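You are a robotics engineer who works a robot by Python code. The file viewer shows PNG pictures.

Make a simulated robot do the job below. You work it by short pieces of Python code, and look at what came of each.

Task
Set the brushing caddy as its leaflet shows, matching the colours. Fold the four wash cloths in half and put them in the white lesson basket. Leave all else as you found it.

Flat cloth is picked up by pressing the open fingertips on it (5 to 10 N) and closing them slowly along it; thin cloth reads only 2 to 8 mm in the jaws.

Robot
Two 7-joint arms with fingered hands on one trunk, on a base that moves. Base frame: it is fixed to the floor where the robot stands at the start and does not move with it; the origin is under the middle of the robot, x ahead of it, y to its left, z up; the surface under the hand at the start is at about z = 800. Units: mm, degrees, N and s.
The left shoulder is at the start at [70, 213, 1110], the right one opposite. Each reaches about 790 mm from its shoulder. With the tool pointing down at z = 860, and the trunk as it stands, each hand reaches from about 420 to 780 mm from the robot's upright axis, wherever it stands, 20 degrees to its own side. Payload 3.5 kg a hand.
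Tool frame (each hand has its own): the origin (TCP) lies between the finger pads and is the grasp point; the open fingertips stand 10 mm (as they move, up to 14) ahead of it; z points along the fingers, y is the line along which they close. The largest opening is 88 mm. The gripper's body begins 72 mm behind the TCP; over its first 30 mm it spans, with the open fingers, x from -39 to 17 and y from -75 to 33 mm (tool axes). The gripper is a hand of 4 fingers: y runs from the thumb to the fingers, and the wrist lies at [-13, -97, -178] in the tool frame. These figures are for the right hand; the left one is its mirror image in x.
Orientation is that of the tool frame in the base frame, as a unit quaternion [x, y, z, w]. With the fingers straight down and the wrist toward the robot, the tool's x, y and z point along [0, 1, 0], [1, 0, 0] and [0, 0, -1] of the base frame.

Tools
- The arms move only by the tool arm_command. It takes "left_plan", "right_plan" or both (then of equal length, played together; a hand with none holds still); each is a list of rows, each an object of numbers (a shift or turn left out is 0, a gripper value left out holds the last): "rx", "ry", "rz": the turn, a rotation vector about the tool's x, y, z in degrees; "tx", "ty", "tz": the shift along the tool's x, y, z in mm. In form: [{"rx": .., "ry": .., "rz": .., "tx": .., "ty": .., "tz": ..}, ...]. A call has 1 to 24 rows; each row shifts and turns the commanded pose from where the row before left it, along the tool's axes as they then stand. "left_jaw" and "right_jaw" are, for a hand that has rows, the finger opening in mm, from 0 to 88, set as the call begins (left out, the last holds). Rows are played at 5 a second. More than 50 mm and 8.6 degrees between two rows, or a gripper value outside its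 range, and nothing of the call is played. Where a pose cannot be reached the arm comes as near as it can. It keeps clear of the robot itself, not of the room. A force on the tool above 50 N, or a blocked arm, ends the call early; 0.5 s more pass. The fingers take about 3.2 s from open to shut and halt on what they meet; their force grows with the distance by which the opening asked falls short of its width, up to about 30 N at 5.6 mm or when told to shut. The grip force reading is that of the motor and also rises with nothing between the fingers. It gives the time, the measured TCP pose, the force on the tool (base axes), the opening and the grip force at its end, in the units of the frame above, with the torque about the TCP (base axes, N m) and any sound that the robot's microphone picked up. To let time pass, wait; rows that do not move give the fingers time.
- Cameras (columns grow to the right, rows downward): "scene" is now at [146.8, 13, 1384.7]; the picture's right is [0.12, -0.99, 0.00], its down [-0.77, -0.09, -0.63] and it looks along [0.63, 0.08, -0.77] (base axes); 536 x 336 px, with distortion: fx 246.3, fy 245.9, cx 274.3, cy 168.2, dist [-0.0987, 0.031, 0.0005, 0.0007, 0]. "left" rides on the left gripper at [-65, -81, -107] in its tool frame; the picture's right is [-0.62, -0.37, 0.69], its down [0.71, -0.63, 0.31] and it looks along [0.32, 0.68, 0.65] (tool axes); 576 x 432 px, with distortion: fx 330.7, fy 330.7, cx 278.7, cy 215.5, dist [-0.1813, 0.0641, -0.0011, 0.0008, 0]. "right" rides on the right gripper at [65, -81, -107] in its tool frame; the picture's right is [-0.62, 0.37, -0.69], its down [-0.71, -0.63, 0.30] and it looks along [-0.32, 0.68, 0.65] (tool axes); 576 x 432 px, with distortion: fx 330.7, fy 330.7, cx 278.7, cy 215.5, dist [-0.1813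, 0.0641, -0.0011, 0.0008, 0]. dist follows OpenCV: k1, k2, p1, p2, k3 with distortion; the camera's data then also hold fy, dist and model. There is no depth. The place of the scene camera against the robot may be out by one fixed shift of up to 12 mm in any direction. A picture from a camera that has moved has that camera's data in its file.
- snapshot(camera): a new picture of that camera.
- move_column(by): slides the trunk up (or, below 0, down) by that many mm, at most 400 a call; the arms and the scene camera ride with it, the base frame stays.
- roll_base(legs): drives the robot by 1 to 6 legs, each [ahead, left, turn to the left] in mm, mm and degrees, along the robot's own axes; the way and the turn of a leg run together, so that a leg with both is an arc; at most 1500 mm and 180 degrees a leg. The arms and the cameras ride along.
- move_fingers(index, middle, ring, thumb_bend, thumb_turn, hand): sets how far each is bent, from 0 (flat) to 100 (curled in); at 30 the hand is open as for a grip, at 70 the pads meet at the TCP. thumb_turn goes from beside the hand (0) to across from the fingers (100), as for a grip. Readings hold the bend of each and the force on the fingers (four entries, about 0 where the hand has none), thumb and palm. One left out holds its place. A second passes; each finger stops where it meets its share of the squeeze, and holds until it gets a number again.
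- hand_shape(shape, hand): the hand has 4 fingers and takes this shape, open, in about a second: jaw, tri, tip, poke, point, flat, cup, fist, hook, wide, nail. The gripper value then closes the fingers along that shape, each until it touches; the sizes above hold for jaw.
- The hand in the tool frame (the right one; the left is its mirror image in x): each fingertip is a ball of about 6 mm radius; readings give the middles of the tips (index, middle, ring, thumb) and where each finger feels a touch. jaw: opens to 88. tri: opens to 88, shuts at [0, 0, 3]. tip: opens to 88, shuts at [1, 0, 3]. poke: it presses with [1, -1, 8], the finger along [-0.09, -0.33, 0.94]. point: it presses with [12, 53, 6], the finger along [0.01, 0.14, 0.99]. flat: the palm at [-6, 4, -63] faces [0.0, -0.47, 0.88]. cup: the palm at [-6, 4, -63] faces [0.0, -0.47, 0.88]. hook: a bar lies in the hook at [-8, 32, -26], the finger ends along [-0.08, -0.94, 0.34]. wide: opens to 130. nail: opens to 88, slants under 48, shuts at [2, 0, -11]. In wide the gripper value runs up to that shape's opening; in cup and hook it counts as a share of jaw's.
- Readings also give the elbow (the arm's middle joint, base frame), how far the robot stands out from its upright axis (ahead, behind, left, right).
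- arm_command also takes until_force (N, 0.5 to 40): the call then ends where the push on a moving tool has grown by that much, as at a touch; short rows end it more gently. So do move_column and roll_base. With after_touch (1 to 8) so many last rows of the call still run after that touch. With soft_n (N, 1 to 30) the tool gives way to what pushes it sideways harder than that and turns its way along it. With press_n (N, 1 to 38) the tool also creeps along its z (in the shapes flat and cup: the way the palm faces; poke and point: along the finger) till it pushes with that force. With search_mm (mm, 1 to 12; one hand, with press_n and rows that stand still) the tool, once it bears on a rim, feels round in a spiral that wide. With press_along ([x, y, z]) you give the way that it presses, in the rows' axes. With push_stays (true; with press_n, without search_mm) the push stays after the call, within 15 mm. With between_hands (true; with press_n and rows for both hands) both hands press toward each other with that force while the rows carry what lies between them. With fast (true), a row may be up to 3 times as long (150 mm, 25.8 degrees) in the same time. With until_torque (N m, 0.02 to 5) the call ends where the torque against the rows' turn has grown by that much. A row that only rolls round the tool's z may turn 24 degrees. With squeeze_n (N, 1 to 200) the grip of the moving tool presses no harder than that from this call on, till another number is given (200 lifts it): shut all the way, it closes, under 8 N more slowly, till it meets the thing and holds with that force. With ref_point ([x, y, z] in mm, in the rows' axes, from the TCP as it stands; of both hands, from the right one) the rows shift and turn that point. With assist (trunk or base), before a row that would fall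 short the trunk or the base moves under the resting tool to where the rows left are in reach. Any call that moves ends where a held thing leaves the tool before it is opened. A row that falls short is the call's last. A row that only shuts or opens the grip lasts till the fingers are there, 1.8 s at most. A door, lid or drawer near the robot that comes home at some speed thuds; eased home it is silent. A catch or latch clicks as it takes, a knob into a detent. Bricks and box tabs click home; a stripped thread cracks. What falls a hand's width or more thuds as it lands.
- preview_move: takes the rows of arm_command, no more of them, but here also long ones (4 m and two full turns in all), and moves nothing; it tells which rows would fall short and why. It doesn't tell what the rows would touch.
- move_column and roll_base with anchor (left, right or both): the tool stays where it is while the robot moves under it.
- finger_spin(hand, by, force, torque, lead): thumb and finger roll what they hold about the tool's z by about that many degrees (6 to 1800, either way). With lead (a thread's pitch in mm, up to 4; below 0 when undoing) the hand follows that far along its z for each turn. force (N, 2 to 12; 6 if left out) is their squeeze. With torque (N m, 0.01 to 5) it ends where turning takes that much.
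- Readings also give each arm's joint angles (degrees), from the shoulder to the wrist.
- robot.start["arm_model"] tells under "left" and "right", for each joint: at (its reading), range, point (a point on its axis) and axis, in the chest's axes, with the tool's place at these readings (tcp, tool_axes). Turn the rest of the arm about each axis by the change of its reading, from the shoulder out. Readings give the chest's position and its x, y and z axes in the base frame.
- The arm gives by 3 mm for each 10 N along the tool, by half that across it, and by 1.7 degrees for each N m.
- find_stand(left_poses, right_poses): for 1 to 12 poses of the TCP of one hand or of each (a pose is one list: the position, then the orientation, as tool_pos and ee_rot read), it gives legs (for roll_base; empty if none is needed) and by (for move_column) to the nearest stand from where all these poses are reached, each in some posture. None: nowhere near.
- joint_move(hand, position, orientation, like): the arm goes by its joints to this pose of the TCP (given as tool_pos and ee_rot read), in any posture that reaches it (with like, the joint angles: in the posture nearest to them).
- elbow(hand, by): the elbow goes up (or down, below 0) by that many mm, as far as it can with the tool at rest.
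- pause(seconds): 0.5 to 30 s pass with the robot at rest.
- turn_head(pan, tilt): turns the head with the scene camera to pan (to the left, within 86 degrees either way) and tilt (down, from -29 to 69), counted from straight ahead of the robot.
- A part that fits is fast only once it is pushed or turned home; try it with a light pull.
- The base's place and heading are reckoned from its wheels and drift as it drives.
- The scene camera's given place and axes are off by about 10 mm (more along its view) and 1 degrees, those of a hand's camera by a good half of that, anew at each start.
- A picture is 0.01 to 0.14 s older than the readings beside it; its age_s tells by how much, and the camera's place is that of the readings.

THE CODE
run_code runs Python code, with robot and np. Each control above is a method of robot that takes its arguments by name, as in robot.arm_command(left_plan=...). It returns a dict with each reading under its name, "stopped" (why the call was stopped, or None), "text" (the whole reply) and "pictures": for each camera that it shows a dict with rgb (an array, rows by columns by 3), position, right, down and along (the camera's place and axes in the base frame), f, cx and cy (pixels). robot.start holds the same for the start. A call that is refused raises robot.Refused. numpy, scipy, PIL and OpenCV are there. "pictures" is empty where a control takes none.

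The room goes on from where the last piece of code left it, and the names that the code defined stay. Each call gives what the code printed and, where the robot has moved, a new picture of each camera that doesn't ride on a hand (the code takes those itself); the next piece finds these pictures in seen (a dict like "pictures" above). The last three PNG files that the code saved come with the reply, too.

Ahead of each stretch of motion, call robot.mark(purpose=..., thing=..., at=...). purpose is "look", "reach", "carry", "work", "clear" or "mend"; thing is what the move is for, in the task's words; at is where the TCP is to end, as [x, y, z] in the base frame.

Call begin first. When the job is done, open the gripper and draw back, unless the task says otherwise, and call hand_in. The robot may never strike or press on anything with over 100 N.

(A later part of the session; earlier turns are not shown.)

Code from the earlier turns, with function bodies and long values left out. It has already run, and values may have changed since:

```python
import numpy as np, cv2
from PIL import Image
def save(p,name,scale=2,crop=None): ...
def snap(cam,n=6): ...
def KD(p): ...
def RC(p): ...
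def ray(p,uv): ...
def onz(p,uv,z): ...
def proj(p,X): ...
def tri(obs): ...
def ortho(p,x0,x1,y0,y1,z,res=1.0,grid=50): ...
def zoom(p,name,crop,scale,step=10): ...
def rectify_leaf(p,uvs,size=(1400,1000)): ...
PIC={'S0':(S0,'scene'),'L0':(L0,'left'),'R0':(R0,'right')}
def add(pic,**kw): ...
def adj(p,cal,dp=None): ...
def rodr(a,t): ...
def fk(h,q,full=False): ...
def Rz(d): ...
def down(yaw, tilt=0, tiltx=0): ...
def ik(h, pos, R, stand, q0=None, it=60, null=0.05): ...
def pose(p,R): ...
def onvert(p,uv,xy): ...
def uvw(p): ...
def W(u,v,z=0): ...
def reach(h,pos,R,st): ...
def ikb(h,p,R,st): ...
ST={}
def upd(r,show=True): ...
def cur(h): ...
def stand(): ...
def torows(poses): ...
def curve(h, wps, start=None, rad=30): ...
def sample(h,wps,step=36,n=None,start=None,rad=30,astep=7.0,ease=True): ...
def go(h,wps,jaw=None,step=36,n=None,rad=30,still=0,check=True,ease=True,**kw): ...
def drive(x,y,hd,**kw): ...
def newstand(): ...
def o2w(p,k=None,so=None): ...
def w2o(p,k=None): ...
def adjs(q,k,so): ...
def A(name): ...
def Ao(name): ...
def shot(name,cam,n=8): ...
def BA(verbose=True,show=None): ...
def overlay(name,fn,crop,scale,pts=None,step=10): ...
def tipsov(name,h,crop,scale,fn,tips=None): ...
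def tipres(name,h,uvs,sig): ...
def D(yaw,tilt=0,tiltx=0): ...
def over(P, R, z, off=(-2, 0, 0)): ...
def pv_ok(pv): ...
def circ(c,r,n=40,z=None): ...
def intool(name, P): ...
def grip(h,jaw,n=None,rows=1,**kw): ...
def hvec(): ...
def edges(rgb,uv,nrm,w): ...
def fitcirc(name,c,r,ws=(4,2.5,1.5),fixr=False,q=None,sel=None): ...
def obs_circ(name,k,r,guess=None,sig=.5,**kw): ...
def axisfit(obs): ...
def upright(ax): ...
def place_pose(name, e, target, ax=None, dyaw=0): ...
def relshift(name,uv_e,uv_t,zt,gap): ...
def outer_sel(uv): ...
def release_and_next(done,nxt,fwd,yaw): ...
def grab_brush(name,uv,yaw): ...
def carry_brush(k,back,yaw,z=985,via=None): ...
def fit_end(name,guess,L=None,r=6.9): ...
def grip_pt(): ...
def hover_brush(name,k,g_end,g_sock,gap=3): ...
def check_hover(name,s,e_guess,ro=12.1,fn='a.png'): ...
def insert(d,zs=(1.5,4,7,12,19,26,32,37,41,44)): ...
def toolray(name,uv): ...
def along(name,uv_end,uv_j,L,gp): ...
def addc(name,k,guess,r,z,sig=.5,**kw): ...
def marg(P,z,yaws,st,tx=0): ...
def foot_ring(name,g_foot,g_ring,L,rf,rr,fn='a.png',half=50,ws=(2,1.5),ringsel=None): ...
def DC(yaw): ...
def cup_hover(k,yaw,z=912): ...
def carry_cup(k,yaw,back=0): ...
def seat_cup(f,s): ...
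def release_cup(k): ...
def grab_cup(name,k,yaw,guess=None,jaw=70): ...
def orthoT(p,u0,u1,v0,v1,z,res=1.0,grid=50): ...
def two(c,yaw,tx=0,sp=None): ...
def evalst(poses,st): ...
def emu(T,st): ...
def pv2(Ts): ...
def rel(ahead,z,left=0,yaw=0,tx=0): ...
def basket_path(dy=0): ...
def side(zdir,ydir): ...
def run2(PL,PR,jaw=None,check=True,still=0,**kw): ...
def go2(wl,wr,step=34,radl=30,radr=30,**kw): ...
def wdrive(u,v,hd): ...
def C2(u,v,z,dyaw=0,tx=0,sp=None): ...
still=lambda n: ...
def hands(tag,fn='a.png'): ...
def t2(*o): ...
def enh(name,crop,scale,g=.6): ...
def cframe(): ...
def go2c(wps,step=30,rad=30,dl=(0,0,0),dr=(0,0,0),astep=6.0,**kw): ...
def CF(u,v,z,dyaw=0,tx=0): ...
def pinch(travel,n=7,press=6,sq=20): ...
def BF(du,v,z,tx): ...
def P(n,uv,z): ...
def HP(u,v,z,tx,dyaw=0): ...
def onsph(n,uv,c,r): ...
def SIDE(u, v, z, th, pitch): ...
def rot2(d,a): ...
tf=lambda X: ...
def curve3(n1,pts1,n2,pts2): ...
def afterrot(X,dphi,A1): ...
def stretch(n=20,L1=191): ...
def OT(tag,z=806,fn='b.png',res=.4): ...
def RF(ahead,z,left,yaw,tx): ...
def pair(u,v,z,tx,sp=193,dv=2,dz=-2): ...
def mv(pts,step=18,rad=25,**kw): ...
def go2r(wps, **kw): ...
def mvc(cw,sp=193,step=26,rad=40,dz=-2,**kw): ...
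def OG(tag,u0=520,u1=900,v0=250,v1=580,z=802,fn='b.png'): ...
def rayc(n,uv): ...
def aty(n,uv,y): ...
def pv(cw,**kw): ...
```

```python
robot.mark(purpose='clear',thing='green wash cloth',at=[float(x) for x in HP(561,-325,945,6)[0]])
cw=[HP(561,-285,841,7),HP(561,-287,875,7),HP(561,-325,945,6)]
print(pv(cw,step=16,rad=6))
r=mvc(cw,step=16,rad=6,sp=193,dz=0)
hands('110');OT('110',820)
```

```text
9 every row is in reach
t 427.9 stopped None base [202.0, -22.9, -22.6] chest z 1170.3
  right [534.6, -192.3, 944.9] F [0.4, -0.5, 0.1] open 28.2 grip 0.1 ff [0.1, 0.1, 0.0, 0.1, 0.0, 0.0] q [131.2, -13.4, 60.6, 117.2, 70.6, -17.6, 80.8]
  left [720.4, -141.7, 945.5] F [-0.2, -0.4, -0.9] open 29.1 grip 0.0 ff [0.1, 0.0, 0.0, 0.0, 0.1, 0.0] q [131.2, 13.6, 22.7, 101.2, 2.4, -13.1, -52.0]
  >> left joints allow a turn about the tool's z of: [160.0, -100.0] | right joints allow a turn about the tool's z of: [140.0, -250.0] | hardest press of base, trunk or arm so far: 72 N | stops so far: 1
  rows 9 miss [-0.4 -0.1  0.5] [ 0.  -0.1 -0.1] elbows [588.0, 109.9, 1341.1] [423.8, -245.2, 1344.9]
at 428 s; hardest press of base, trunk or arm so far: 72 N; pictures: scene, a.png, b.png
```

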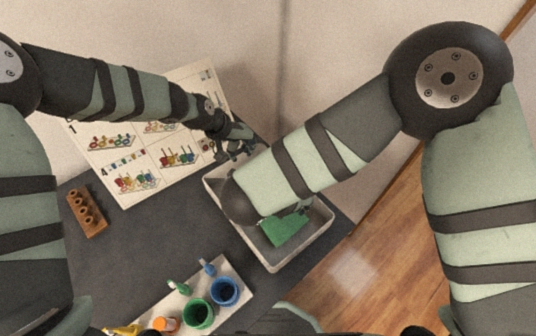

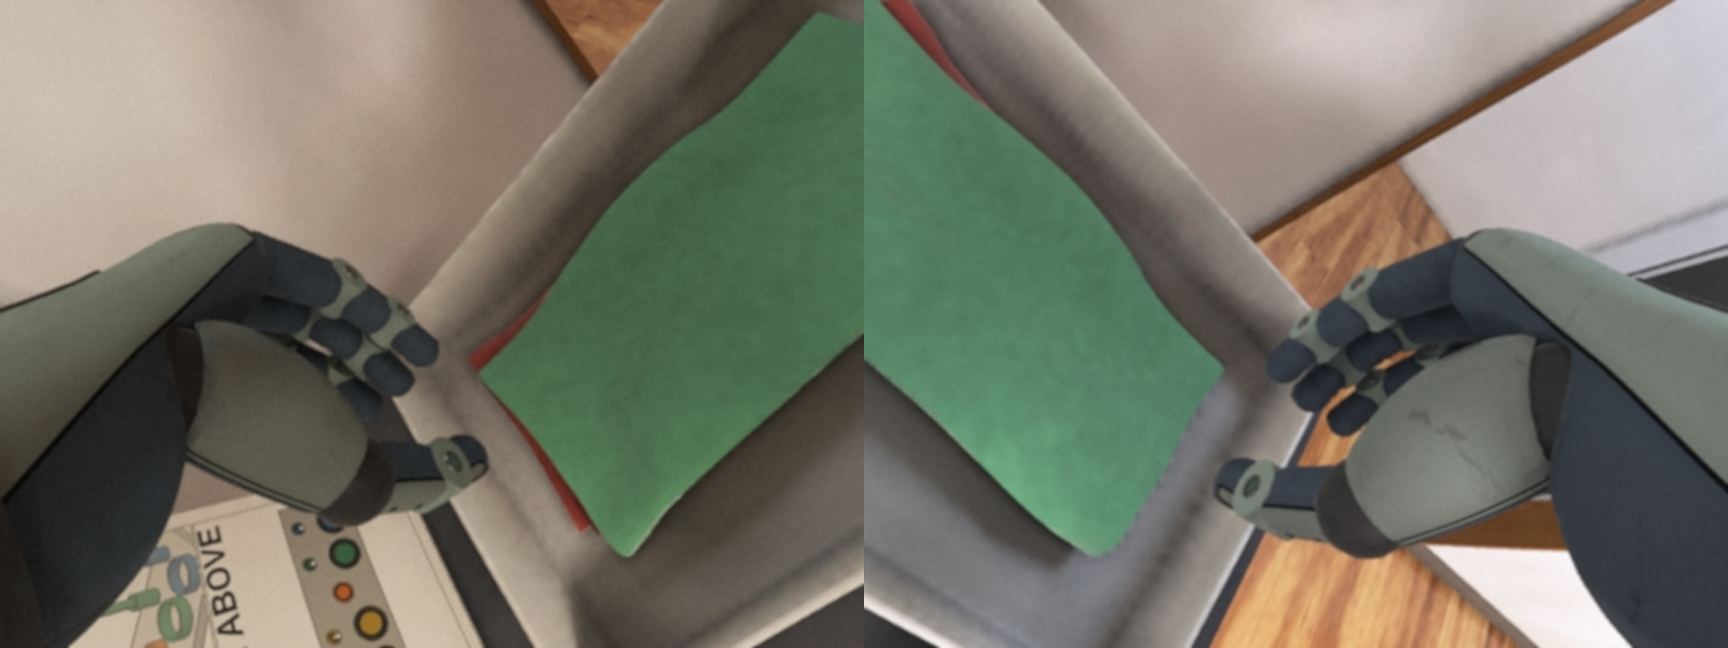

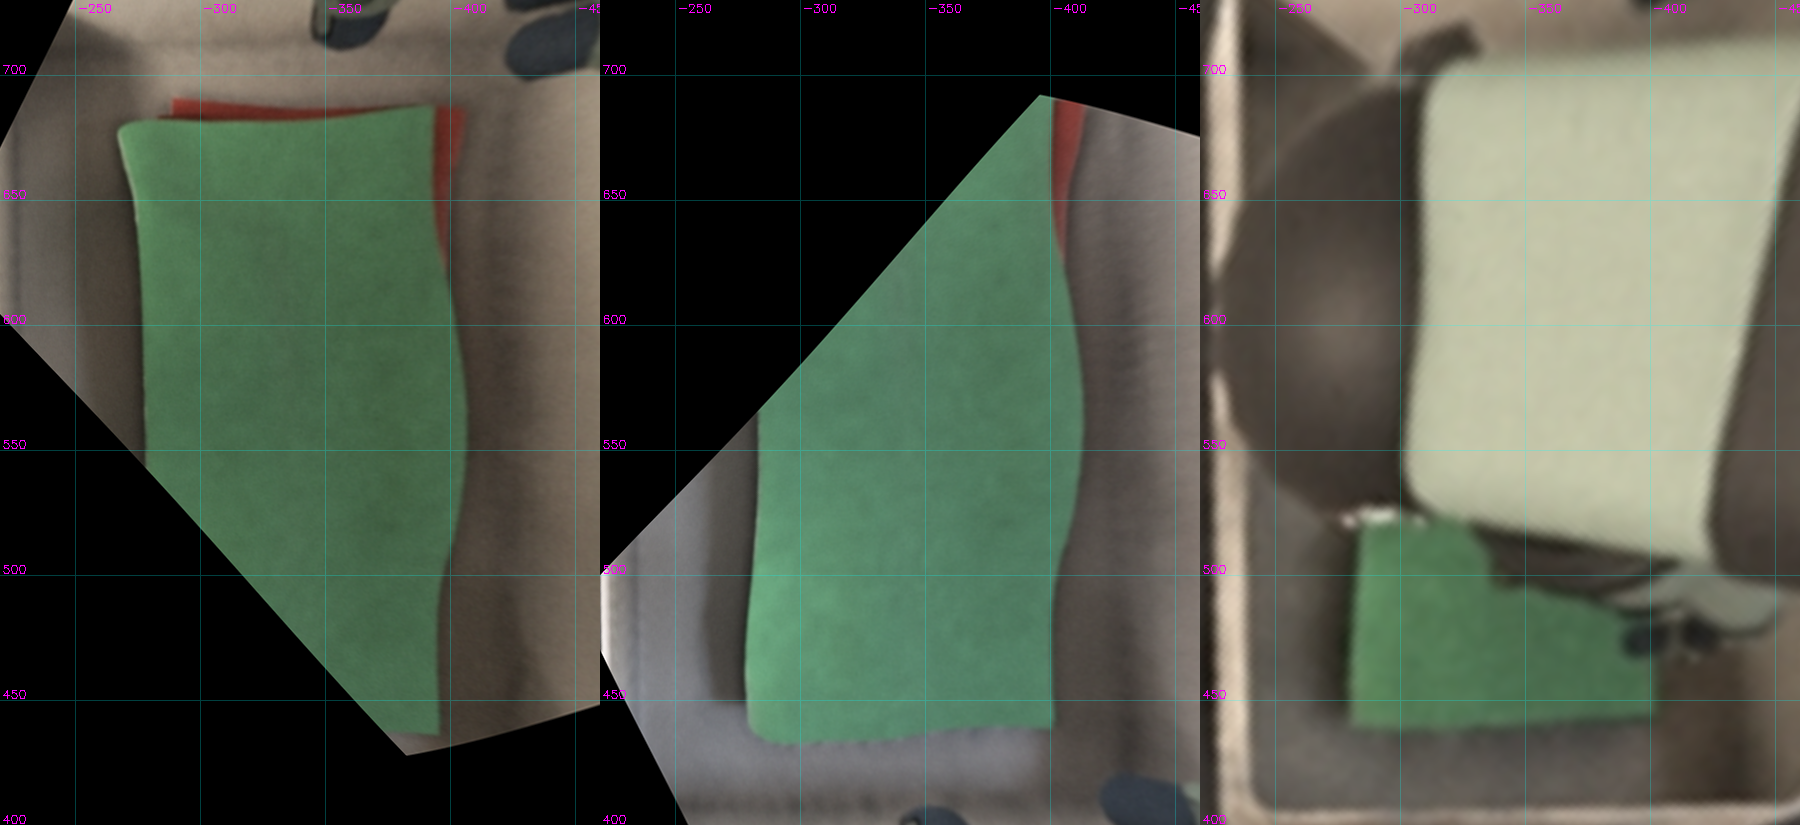

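```python
print('side table corner',[P('S105',(82/2.6,298/2.6),z) for z in(700,750,800)],[P('S105',(0/2.6,425/2.6),z) for z in(700,750,800)])
print('leg',P('S105',(275/2.6,540/2.6),0))
Image.fromarray(orthoT(A('S105'),280,980,520,960,801,0.7)).save('a.png')
print([k for k in PIC if k.startswith('S')][:12])
st=robot.start['pictures']['scene'];print(st['rgb'].shape)
print(ST.get('stands out'),[k for k in ST])
```

```text
side table corner [array([1131., 1508.,  700.]), array([1075., 1436.,  750.]), array([1019., 1364.,  800.])] [array([ 850., 1479.,  700.]), array([ 812., 1409.,  750.]), array([ 775., 1339.,  800.])]
leg [ 989. 1483.   -0.]
['S0', 'S1', 'S2', 'S6', 'S7', 'S8', 'S10', 'S12', 'S17', 'S22', 'S27', 'S32']
(336, 536, 3)
[580.0, 260.0, 340.0, 280.0] ['stopped', 'time', 'left_tool_pos', 'left_ee_rot', 'left_contact_force', 'left_torque', 'left_opening', 'left_grasp_force', 'left_shape', 'left_bend', 'left_finger forces', 'left_fingertips', 'left_joint angles', 'left_elbow', 'right_tool_pos', 'right_ee_rot', 'right_contact_force', 'right_torque', 'right_opening', 'right_grasp_force', 'right_shape', 'right_bend', 'right_finger forces', 'right_fingertips', 'right_joint angles', 'right_elbow', 'trunk travel left (down, up)', 'robot x, y, heading', 'stands out', 'chest position', 'chest axes', 'head pan, tilt', "right joints allow a turn about the tool's z of", 'left_mean force', 'right_mean force', 'right_touch', 'stopped in row 4 (right hand)', 'stopped in row 11 (right hand)', 'stopped in row 10 (right hand)', 'stopped in row 5 (right hand)', 'stopped in row 9 (right hand)', 'stopped in row 8 (right hand)', "left joints allow a turn about the tool's z of", 'stopped in row 3 (right hand)', 'left_touch', 'left hand out of reach, approached as far as the arm can', 'the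 left forearm leant on something, up to 70 N', 'hardest press of base, trunk or arm so far', 'stops so far', 'stopped in row 15 (right hand)', 'the left forearm leant on something, up to 17 N']
at 428 s; hardest press of base, trunk or arm so far: 72 N; pictures: a.png
```

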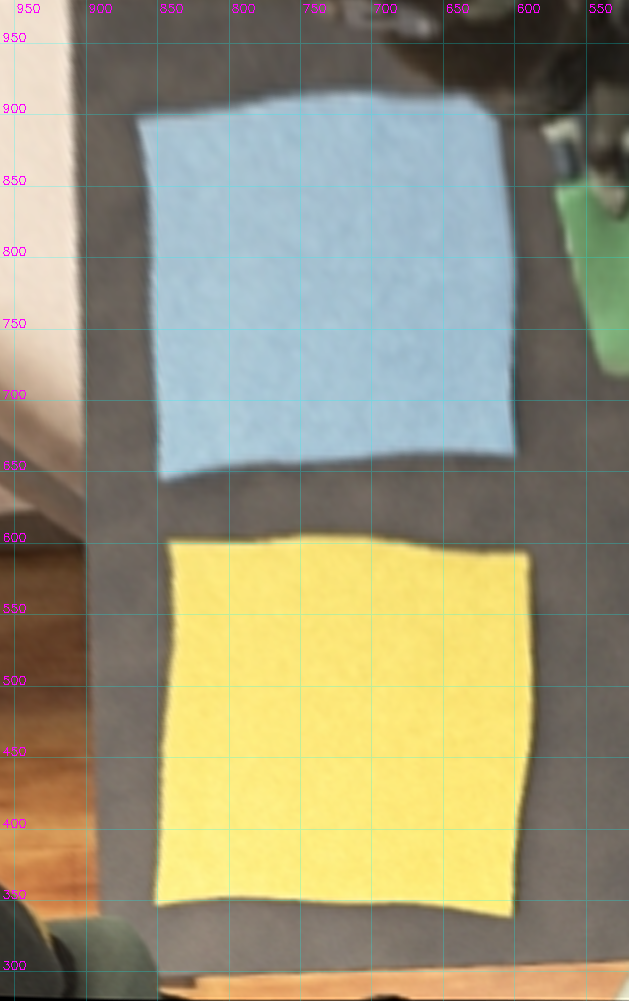

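```python
tgt=CF(781,728,850,3.5,0)
robot.mark(purpose='reach',thing='blue wash cloth',at=[float(x) for x in tgt[0]])
cw=[RF(520,1010,0,0,0)]
print(pv(cw,step=30))
r=mvc(cw,step=30,sp=194,dz=0,jaw=36)
shot('S111a','scene',6)
r=wdrive(160,610,8)
hands('111')
Image.fromarray(np.hstack([orthoT(A(k+'111'),600,960,560,900,801,0.57) for k in 'LRS'])).save('b.png')
Image.fromarray(zoom(PIC['S111a'][0],None,(170,100,400,300),5,10)).save('c.png')
```

```text
11 every row is in reach
t 430.5 stopped None base [202.0, -22.9, -22.6] chest z 1170.0
  right [644.3, -312.7, 1011.0] F [0.1, -0.2, 0.2] open 35.1 grip 0.1 ff [0.1, 0.0, 0.0, 0.0, 0.1, 0.1] q [138.1, 14.8, 43.3, 113.4, 45.1, 6.2, 1.1]
  left [719.3, -134.1, 1010.4] F [0.2, -0.5, -1.0] open 36.0 grip 0.1 ff [0.0, 0.1, 0.0, 0.0, 0.1, 0.0] q [144.5, 6.1, 32.3, 114.1, 32.4, 3.2, 7.0]
  >> left joints allow a turn about the tool's z of: [250.0, -60.0] | right joints allow a turn about the tool's z of: [70.0, -240.0] | hardest press of base, trunk or arm so far: 72 N | stops so far: 1
  rows 11 miss [-0.  -0.9  0.4] [-0.5 -0.4  1. ] elbows [531.0, 89.1, 1395.9] [356.1, -377.9, 1372.0]
t 434.5 stopped None base [-1.0, 641.4, 22.5] chest z 1169.8
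  right [517.7, 751.3, 1010.1] F [0.2, -0.6, -0.2] open 35.1 grip 0.2 ff [0.1, 0.0, 0.0, 0.1, 0.1, 0.1] q [138.0, 14.7, 43.3, 113.2, 45.2, 6.1, 1.2]
  left [442.9, 929.9, 1009.6] F [0.4, -0.7, -1.0] open 36.0 grip 0.0 ff [0.1, 0.0, 0.0, 0.1, 0.0, 0.0] q [144.4, 6.1, 32.2, 114.0, 32.4, 3.1, 6.8]
  >> hardest press of base, trunk or arm so far: 72 N | stops so far: 1
at 434 s; hardest press of base, trunk or arm so far: 72 N; pictures: scene, a.png, b.png, c.png
```

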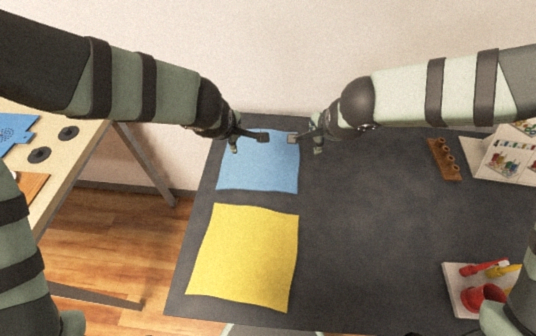

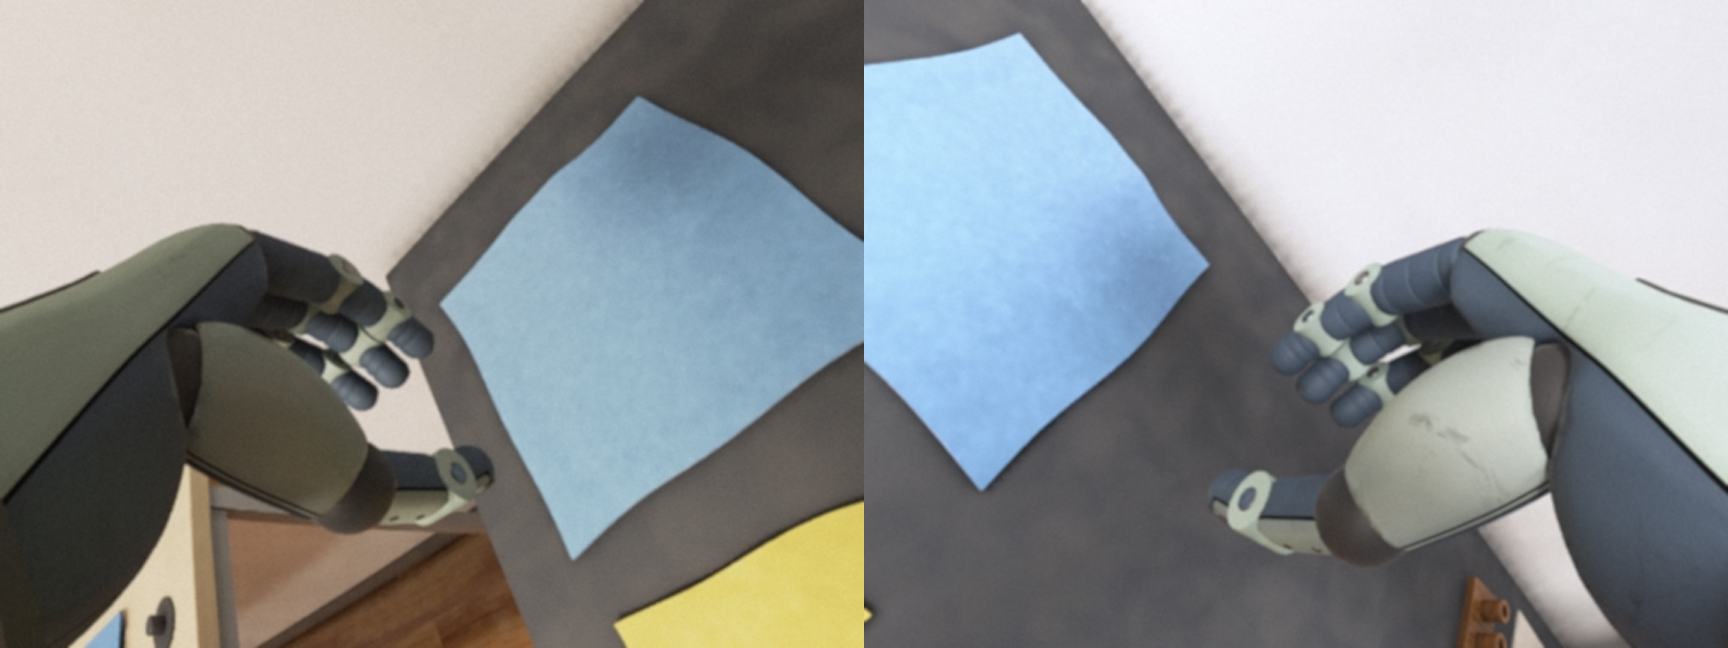

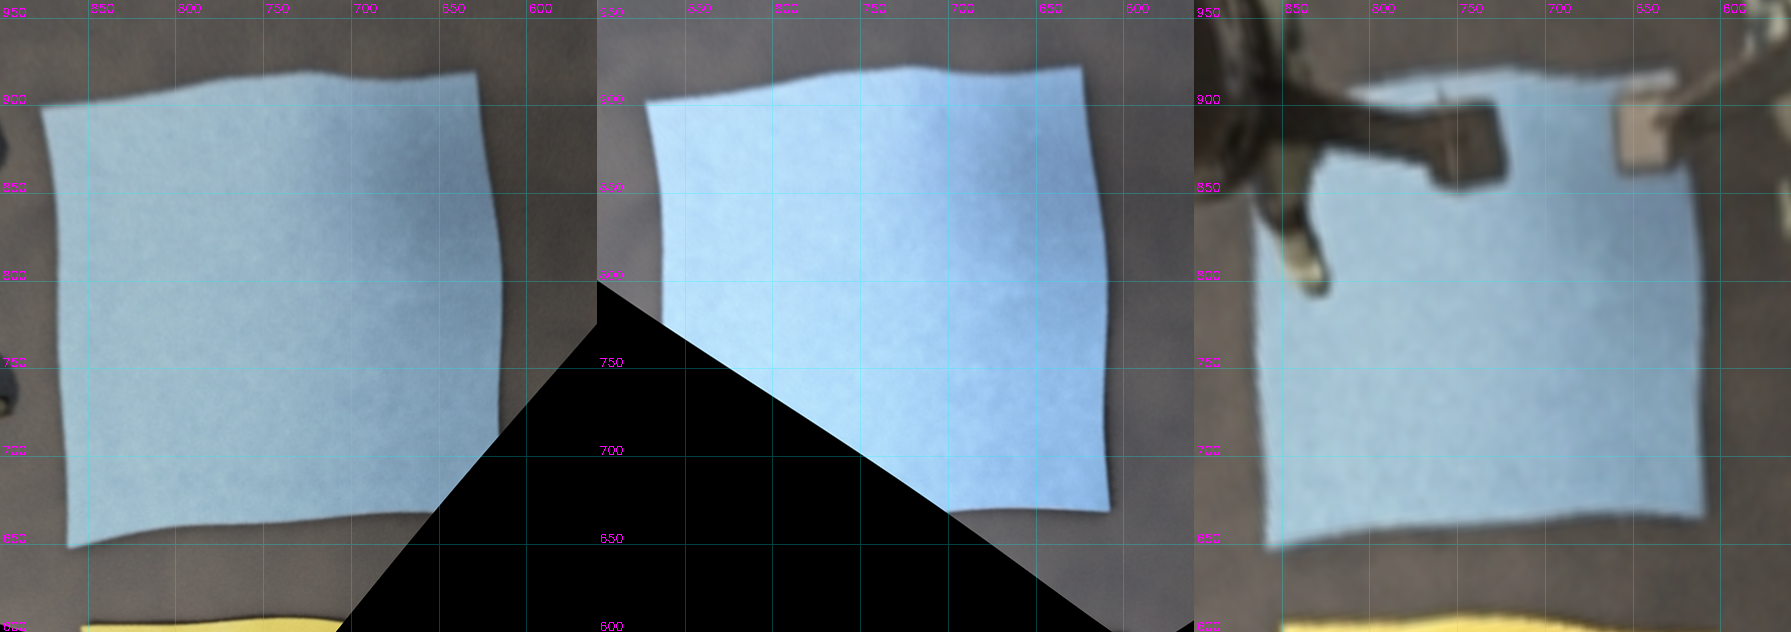

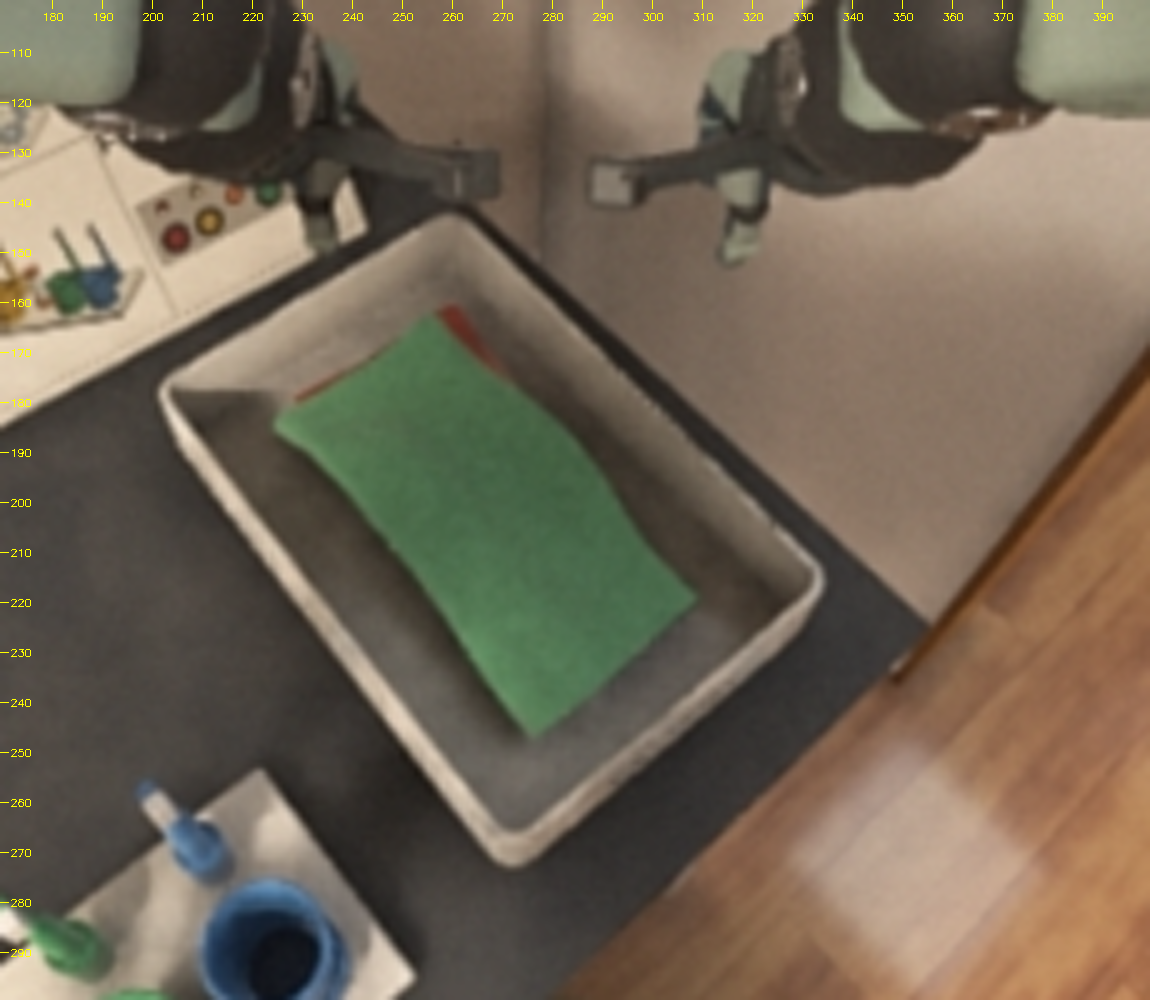

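```python
tgt=CF(786.5,738,846,4.6,0)
robot.mark(purpose='reach',thing='blue wash cloth',at=[float(x) for x in CF(786.5,738,810,4.6,0)[0]])
cw=[CF(786.5,738,885,4.6,0),tgt]
print(pv(cw,step=26,rad=35,sp=199))
r=mvc(cw,step=26,rad=35,sp=199,dz=-2)
hands('112')
Image.fromarray(np.hstack([orthoT(A(k+'112'),620,950,580,900,801.5,0.4) for k in 'LR'])).save('b.png')
for h in('left','right'): print(h,uvw(o2w(cur(h)[0])).round(1))
```

```text
10 every row is in reach
t 436.9 stopped None base [-1.1, 641.5, 22.5] chest z 1169.9
  right [599.8, 825.7, 848.0] F [0.6, 0.0, 0.1] open 35.1 grip 0.1 ff [0.0, 0.1, 0.0, 0.1, 0.0, 0.0] q [106.1, -1.9, 34.7, 73.8, 35.1, 8.2, -5.0]
  left [532.3, 1012.7, 845.7] F [0.3, -0.4, -0.9] open 36.0 grip 0.0 ff [0.0, 0.1, 0.0, 0.1, 0.1, 0.0] q [110.2, 4.3, 20.5, 78.5, 16.9, 5.9, -10.6]
  >> left joints allow a turn about the tool's z of: [80.0, -60.0] | right joints allow a turn about the tool's z of: [40.0, -90.0] | hardest press of base, trunk or arm so far: 72 N | stops so far: 1
  rows 10 miss [-1.2  1.   0.7] [-1.   1.3  1. ] elbows [240.1, 987.0, 1245.9] [400.9, 608.1, 1228.9]
left [777.6 838.5 845.7]
right [793.8 640.3 848. ]
at 437 s; hardest press of base, trunk or arm so far: 72 N; pictures: scene, a.png, b.png
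```

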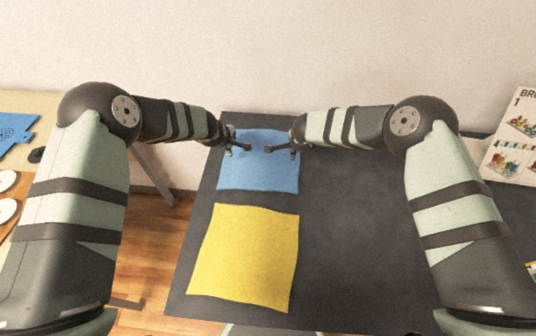

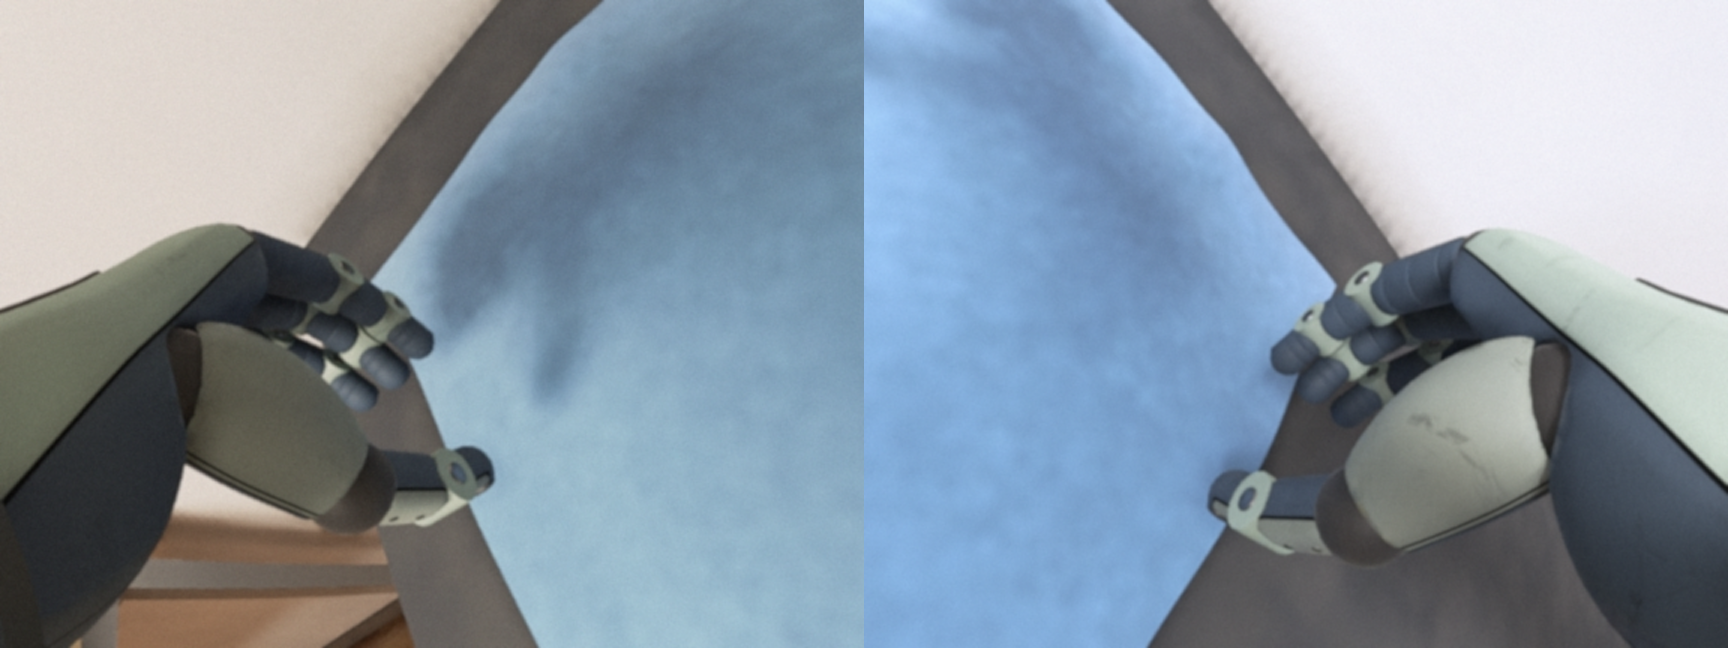

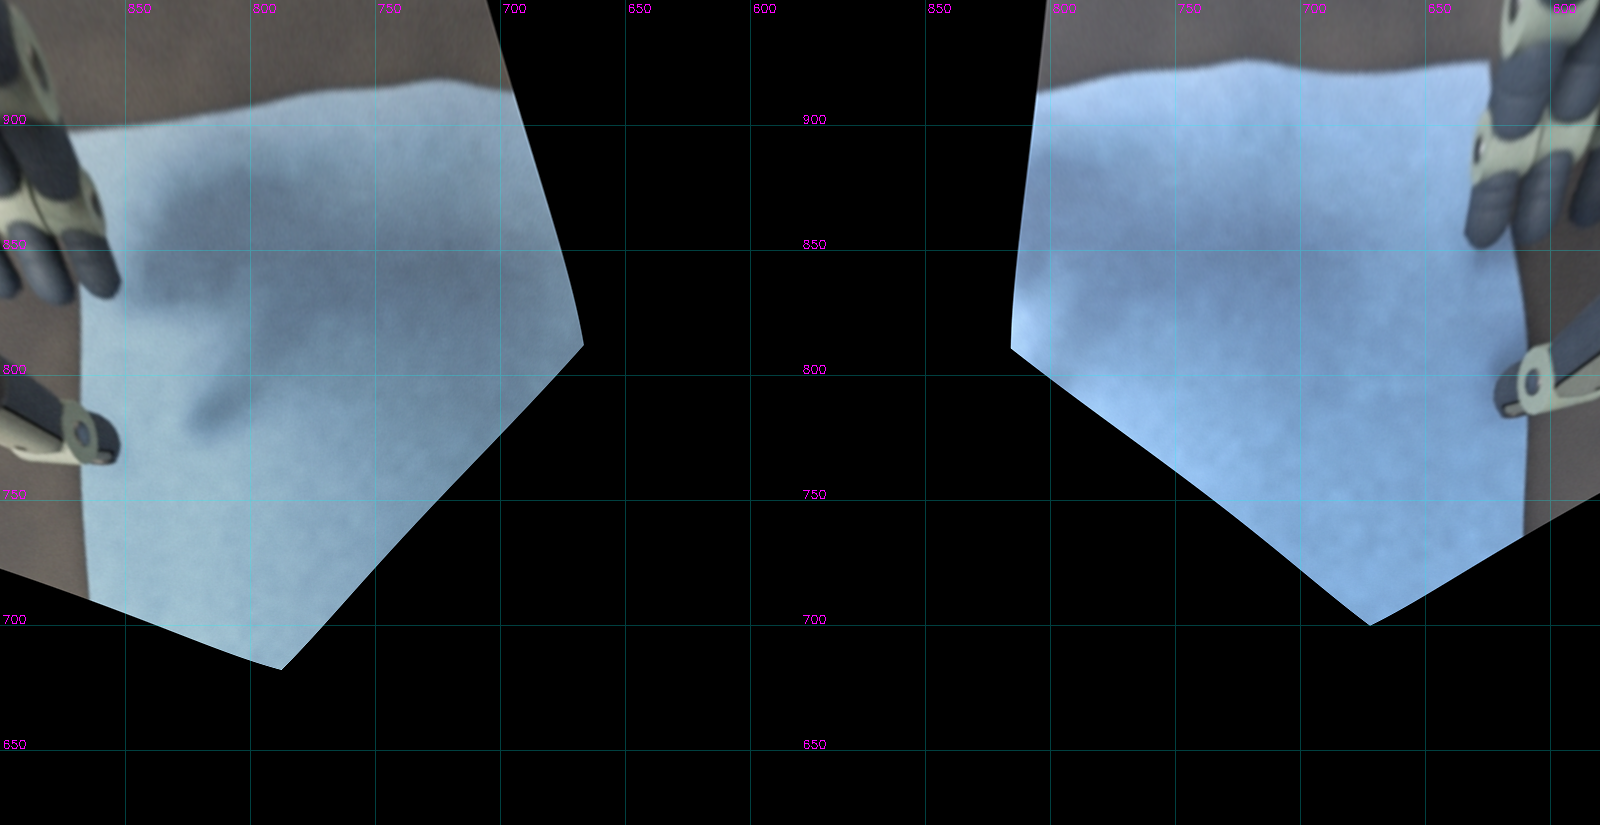

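```python
r=mvc([CF(786.3,738,816,5.2,0)],step=14,sp=199,dz=-3)
r=upd(robot.arm_command(left_plan=still(5),right_plan=still(5),press_n=6))
for h in('left','right'): print(h,uvw(o2w(cur(h)[0])).round(1))
```

```text
t 437.9 stopped None base [-1.1, 641.5, 22.5] chest z 1169.8
  right [601.9, 825.2, 817.1] F [0.5, -0.2, 0.2] open 35.1 grip 0.0 ff [0.1, 0.1, 0.1, 0.1, 0.0, 0.0] q [101.5, -2.4, 33.0, 70.3, 32.1, 9.4, -6.2]
  left [532.5, 1011.3, 814.1] F [0.5, -0.3, -1.0] open 36.0 grip 0.0 ff [0.0, 0.1, 0.1, 0.0, 0.0, 0.0] q [105.2, 3.4, 19.9, 74.9, 15.7, 7.4, -10.8]
  >> left joints allow a turn about the tool's z of: [70.0, -50.0] | right joints allow a turn about the tool's z of: [40.0, -80.0] | hardest press of base, trunk or arm so far: 72 N | stops so far: 1
  rows 4 miss [ 0.2  0.  -0.4] [ 0.3  0.5 -0.4] elbows [246.9, 985.1, 1221.0] [404.2, 611.0, 1205.0]
t 439.4 stopped None base [-1.1, 641.5, 22.5] chest z 1170.1
  right [602.1, 825.0, 811.6] F [0.2, -1.1, 7.2] open 35.4 grip 0.0 ff [0.1, 0.0, 0.0, 0.0, 0.0, 0.0] q [100.2, -2.7, 32.4, 68.5, 31.3, 8.9, -6.9]
  left [532.4, 1011.2, 808.1] F [-0.3, 0.0, 7.6] open 34.5 grip 0.1 ff [0.0, 0.0, 0.0, 0.0, 0.0, 0.1] q [103.7, 3.1, 19.7, 73.4, 15.4, 7.5, -10.9]
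  >> left joints allow a turn about the tool's z of: [70.0, -50.0] | right joints allow a turn about the tool's z of: [40.0, -80.0] | hardest press of base, trunk or arm so far: 72 N | stops so far: 1
left [777.3 837.  808.1]
right [795.9 639.  811.6]
at 439 s; hardest press of base, trunk or arm so far: 72 N; pictures: scene
```

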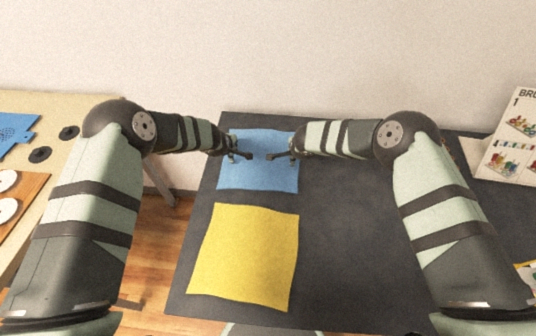

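```python
robot.mark(purpose='work',thing='blue wash cloth',at=[float(x) for x in cframe()[0]])
r=pinch(13)
hands('113')
Image.fromarray(np.hstack([orthoT(A(k+'113'),620,950,580,900,801.5,0.55) for k in 'LRS'])).save('b.png')
for h in('left','right'): print(h,uvw(o2w(cur(h)[0])).round(1))
```

```text
t 441.5 stopped None base [-1.2, 641.5, 22.5] chest z 1169.9
  right [613.9, 829.6, 811.9] F [-0.6, -0.2, 5.2] open 2.9 grip 20.5 ff [0.0, 0.0, 0.0, 0.0, 0.0, 0.1] q [98.9, -3.4, 31.9, 64.0, 30.5, 6.0, -8.4]
  left [545.0, 1015.0, 807.4] F [-0.6, -0.9, 4.5] open 2.3 grip 19.7 ff [0.1, 0.0, 0.1, 0.0, 0.1, 0.0] q [102.0, 2.3, 19.6, 68.7, 15.1, 4.6, -11.5]
  >> left joints allow a turn about the tool's z of: [60.0, -50.0] | right joints allow a turn about the tool's z of: [30.0, -70.0] | hardest press of base, trunk or arm so far: 72 N | stops so far: 1
[[-4.6, -1.7, 2.0], [8.6, -1.2, 1.1], [23.2, -2.1, 0.8], [-0.2, -14.9, 2.4]] [[5.2, 1.2, 2.8], [-8.4, 6.5, 1.1], [-22.9, 1.9, 1.3], [-0.5, -11.2, 3.1]]
left [790.5 837.4 807.4]
right [808.5 640.4 811.9]
at 442 s; hardest press of base, trunk or arm so far: 72 N; pictures: scene, a.png, b.png
```

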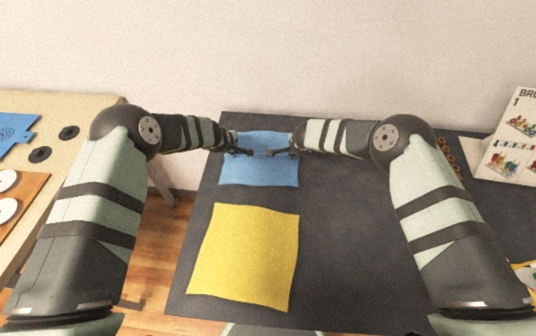

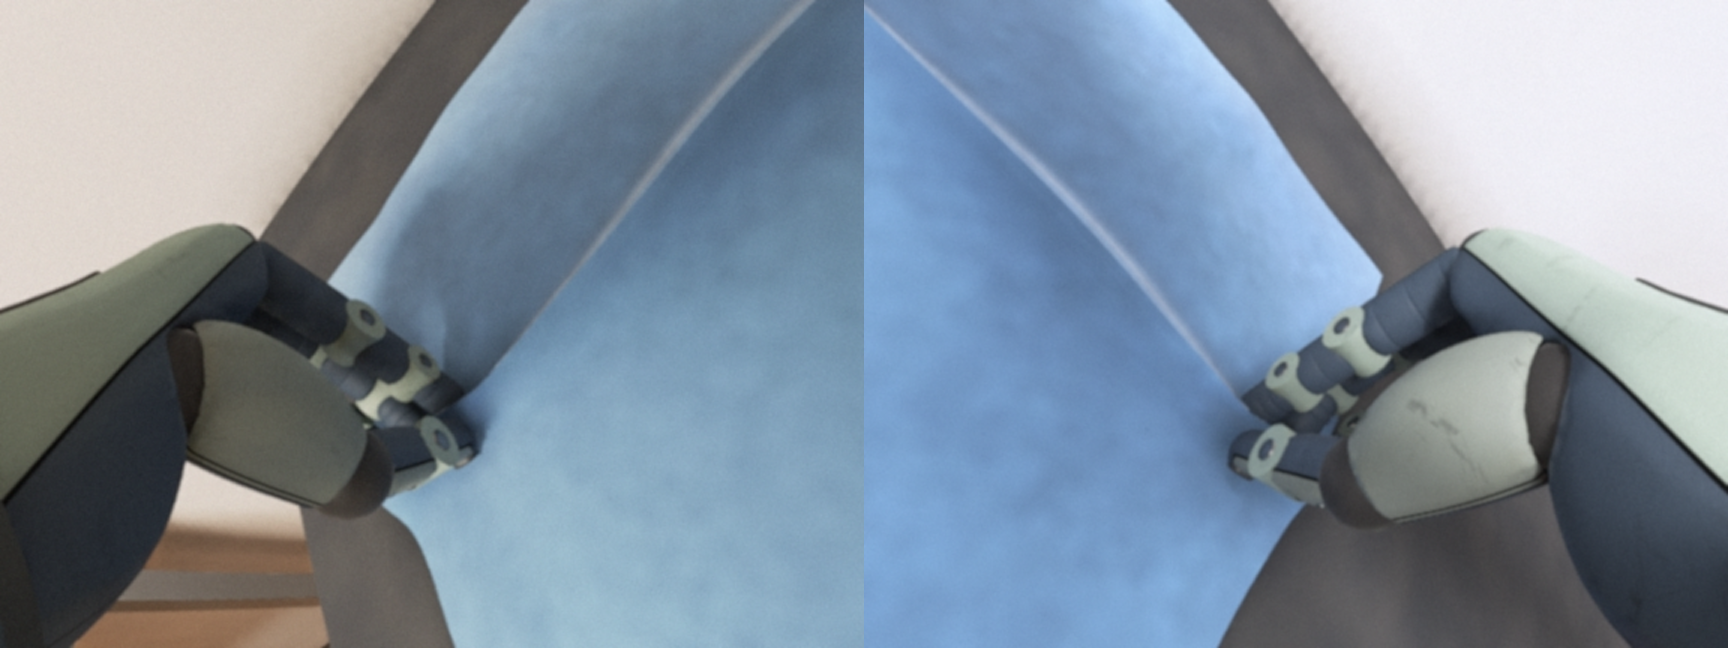

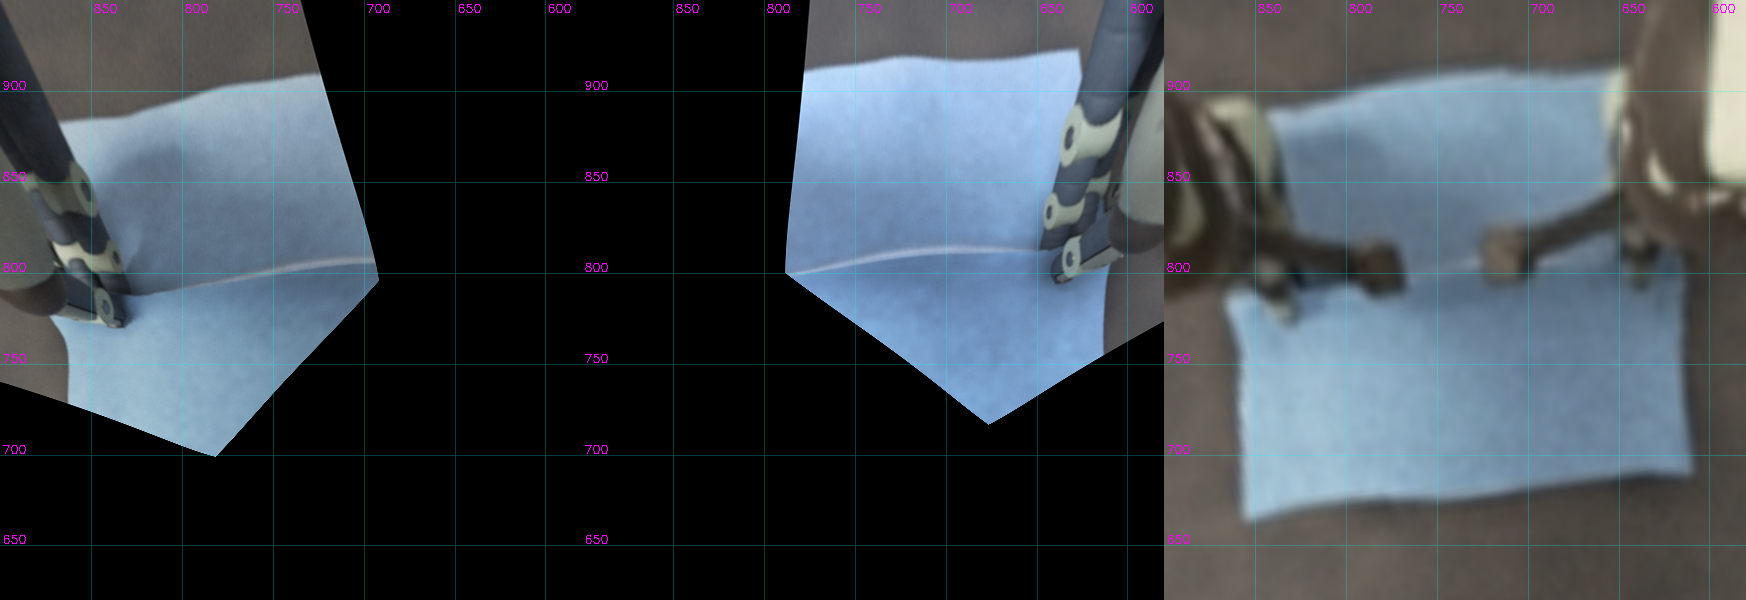

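```python
robot.mark(purpose='work',thing='blue wash cloth (fold in half)',at=[float(x) for x in RF(520,1020,0,0,2)[0]])
c,R=cframe();print(np.linalg.norm(cur('left')[0]-cur('right')[0]))
cw=[(c+np.array([0,0,150.]),R),RF(520,1020,0,0,2)]
print(pv(cw,step=18,rad=30,sp=196.5))
r=mvc(cw,step=18,rad=30,sp=196.5,dz=-2)
hands('114')
Image.fromarray(zoom(PIC['S114'][0],None,(190,100,360,210),8,10)).save('b.png')
```

```text
197.83988475532428
18 every row is in reach
t 445.6 stopped None base [-1.1, 641.5, 22.5] chest z 1169.9
  right [516.5, 750.0, 1018.4] F [0.6, 0.1, 0.0] open 1.2 grip 20.1 ff [0.1, 0.0, 0.0, 0.0, 0.0, 0.1] q [139.8, 14.1, 42.2, 111.7, 44.3, 1.5, 1.3]
  left [442.1, 931.8, 1016.6] F [0.6, -0.2, -1.1] open 0.0 grip 20.4 ff [0.0, 0.0, 0.1, 0.0, 0.1, 0.0] q [145.9, 5.0, 30.5, 112.1, 30.0, -1.9, 6.5]
  >> left joints allow a turn about the tool's z of: [250.0, -60.0] | right joints allow a turn about the tool's z of: [70.0, -250.0] | hardest press of base, trunk or arm so far: 72 N | stops so far: 1
  rows 18 miss [ 0.5  0.5 -2.4] [-0.3  0.3 -2.6] elbows [148.0, 947.0, 1400.9] [353.1, 502.1, 1378.1]
at 446 s; hardest press of base, trunk or arm so far: 72 N; pictures: scene, a.png, b.png
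```

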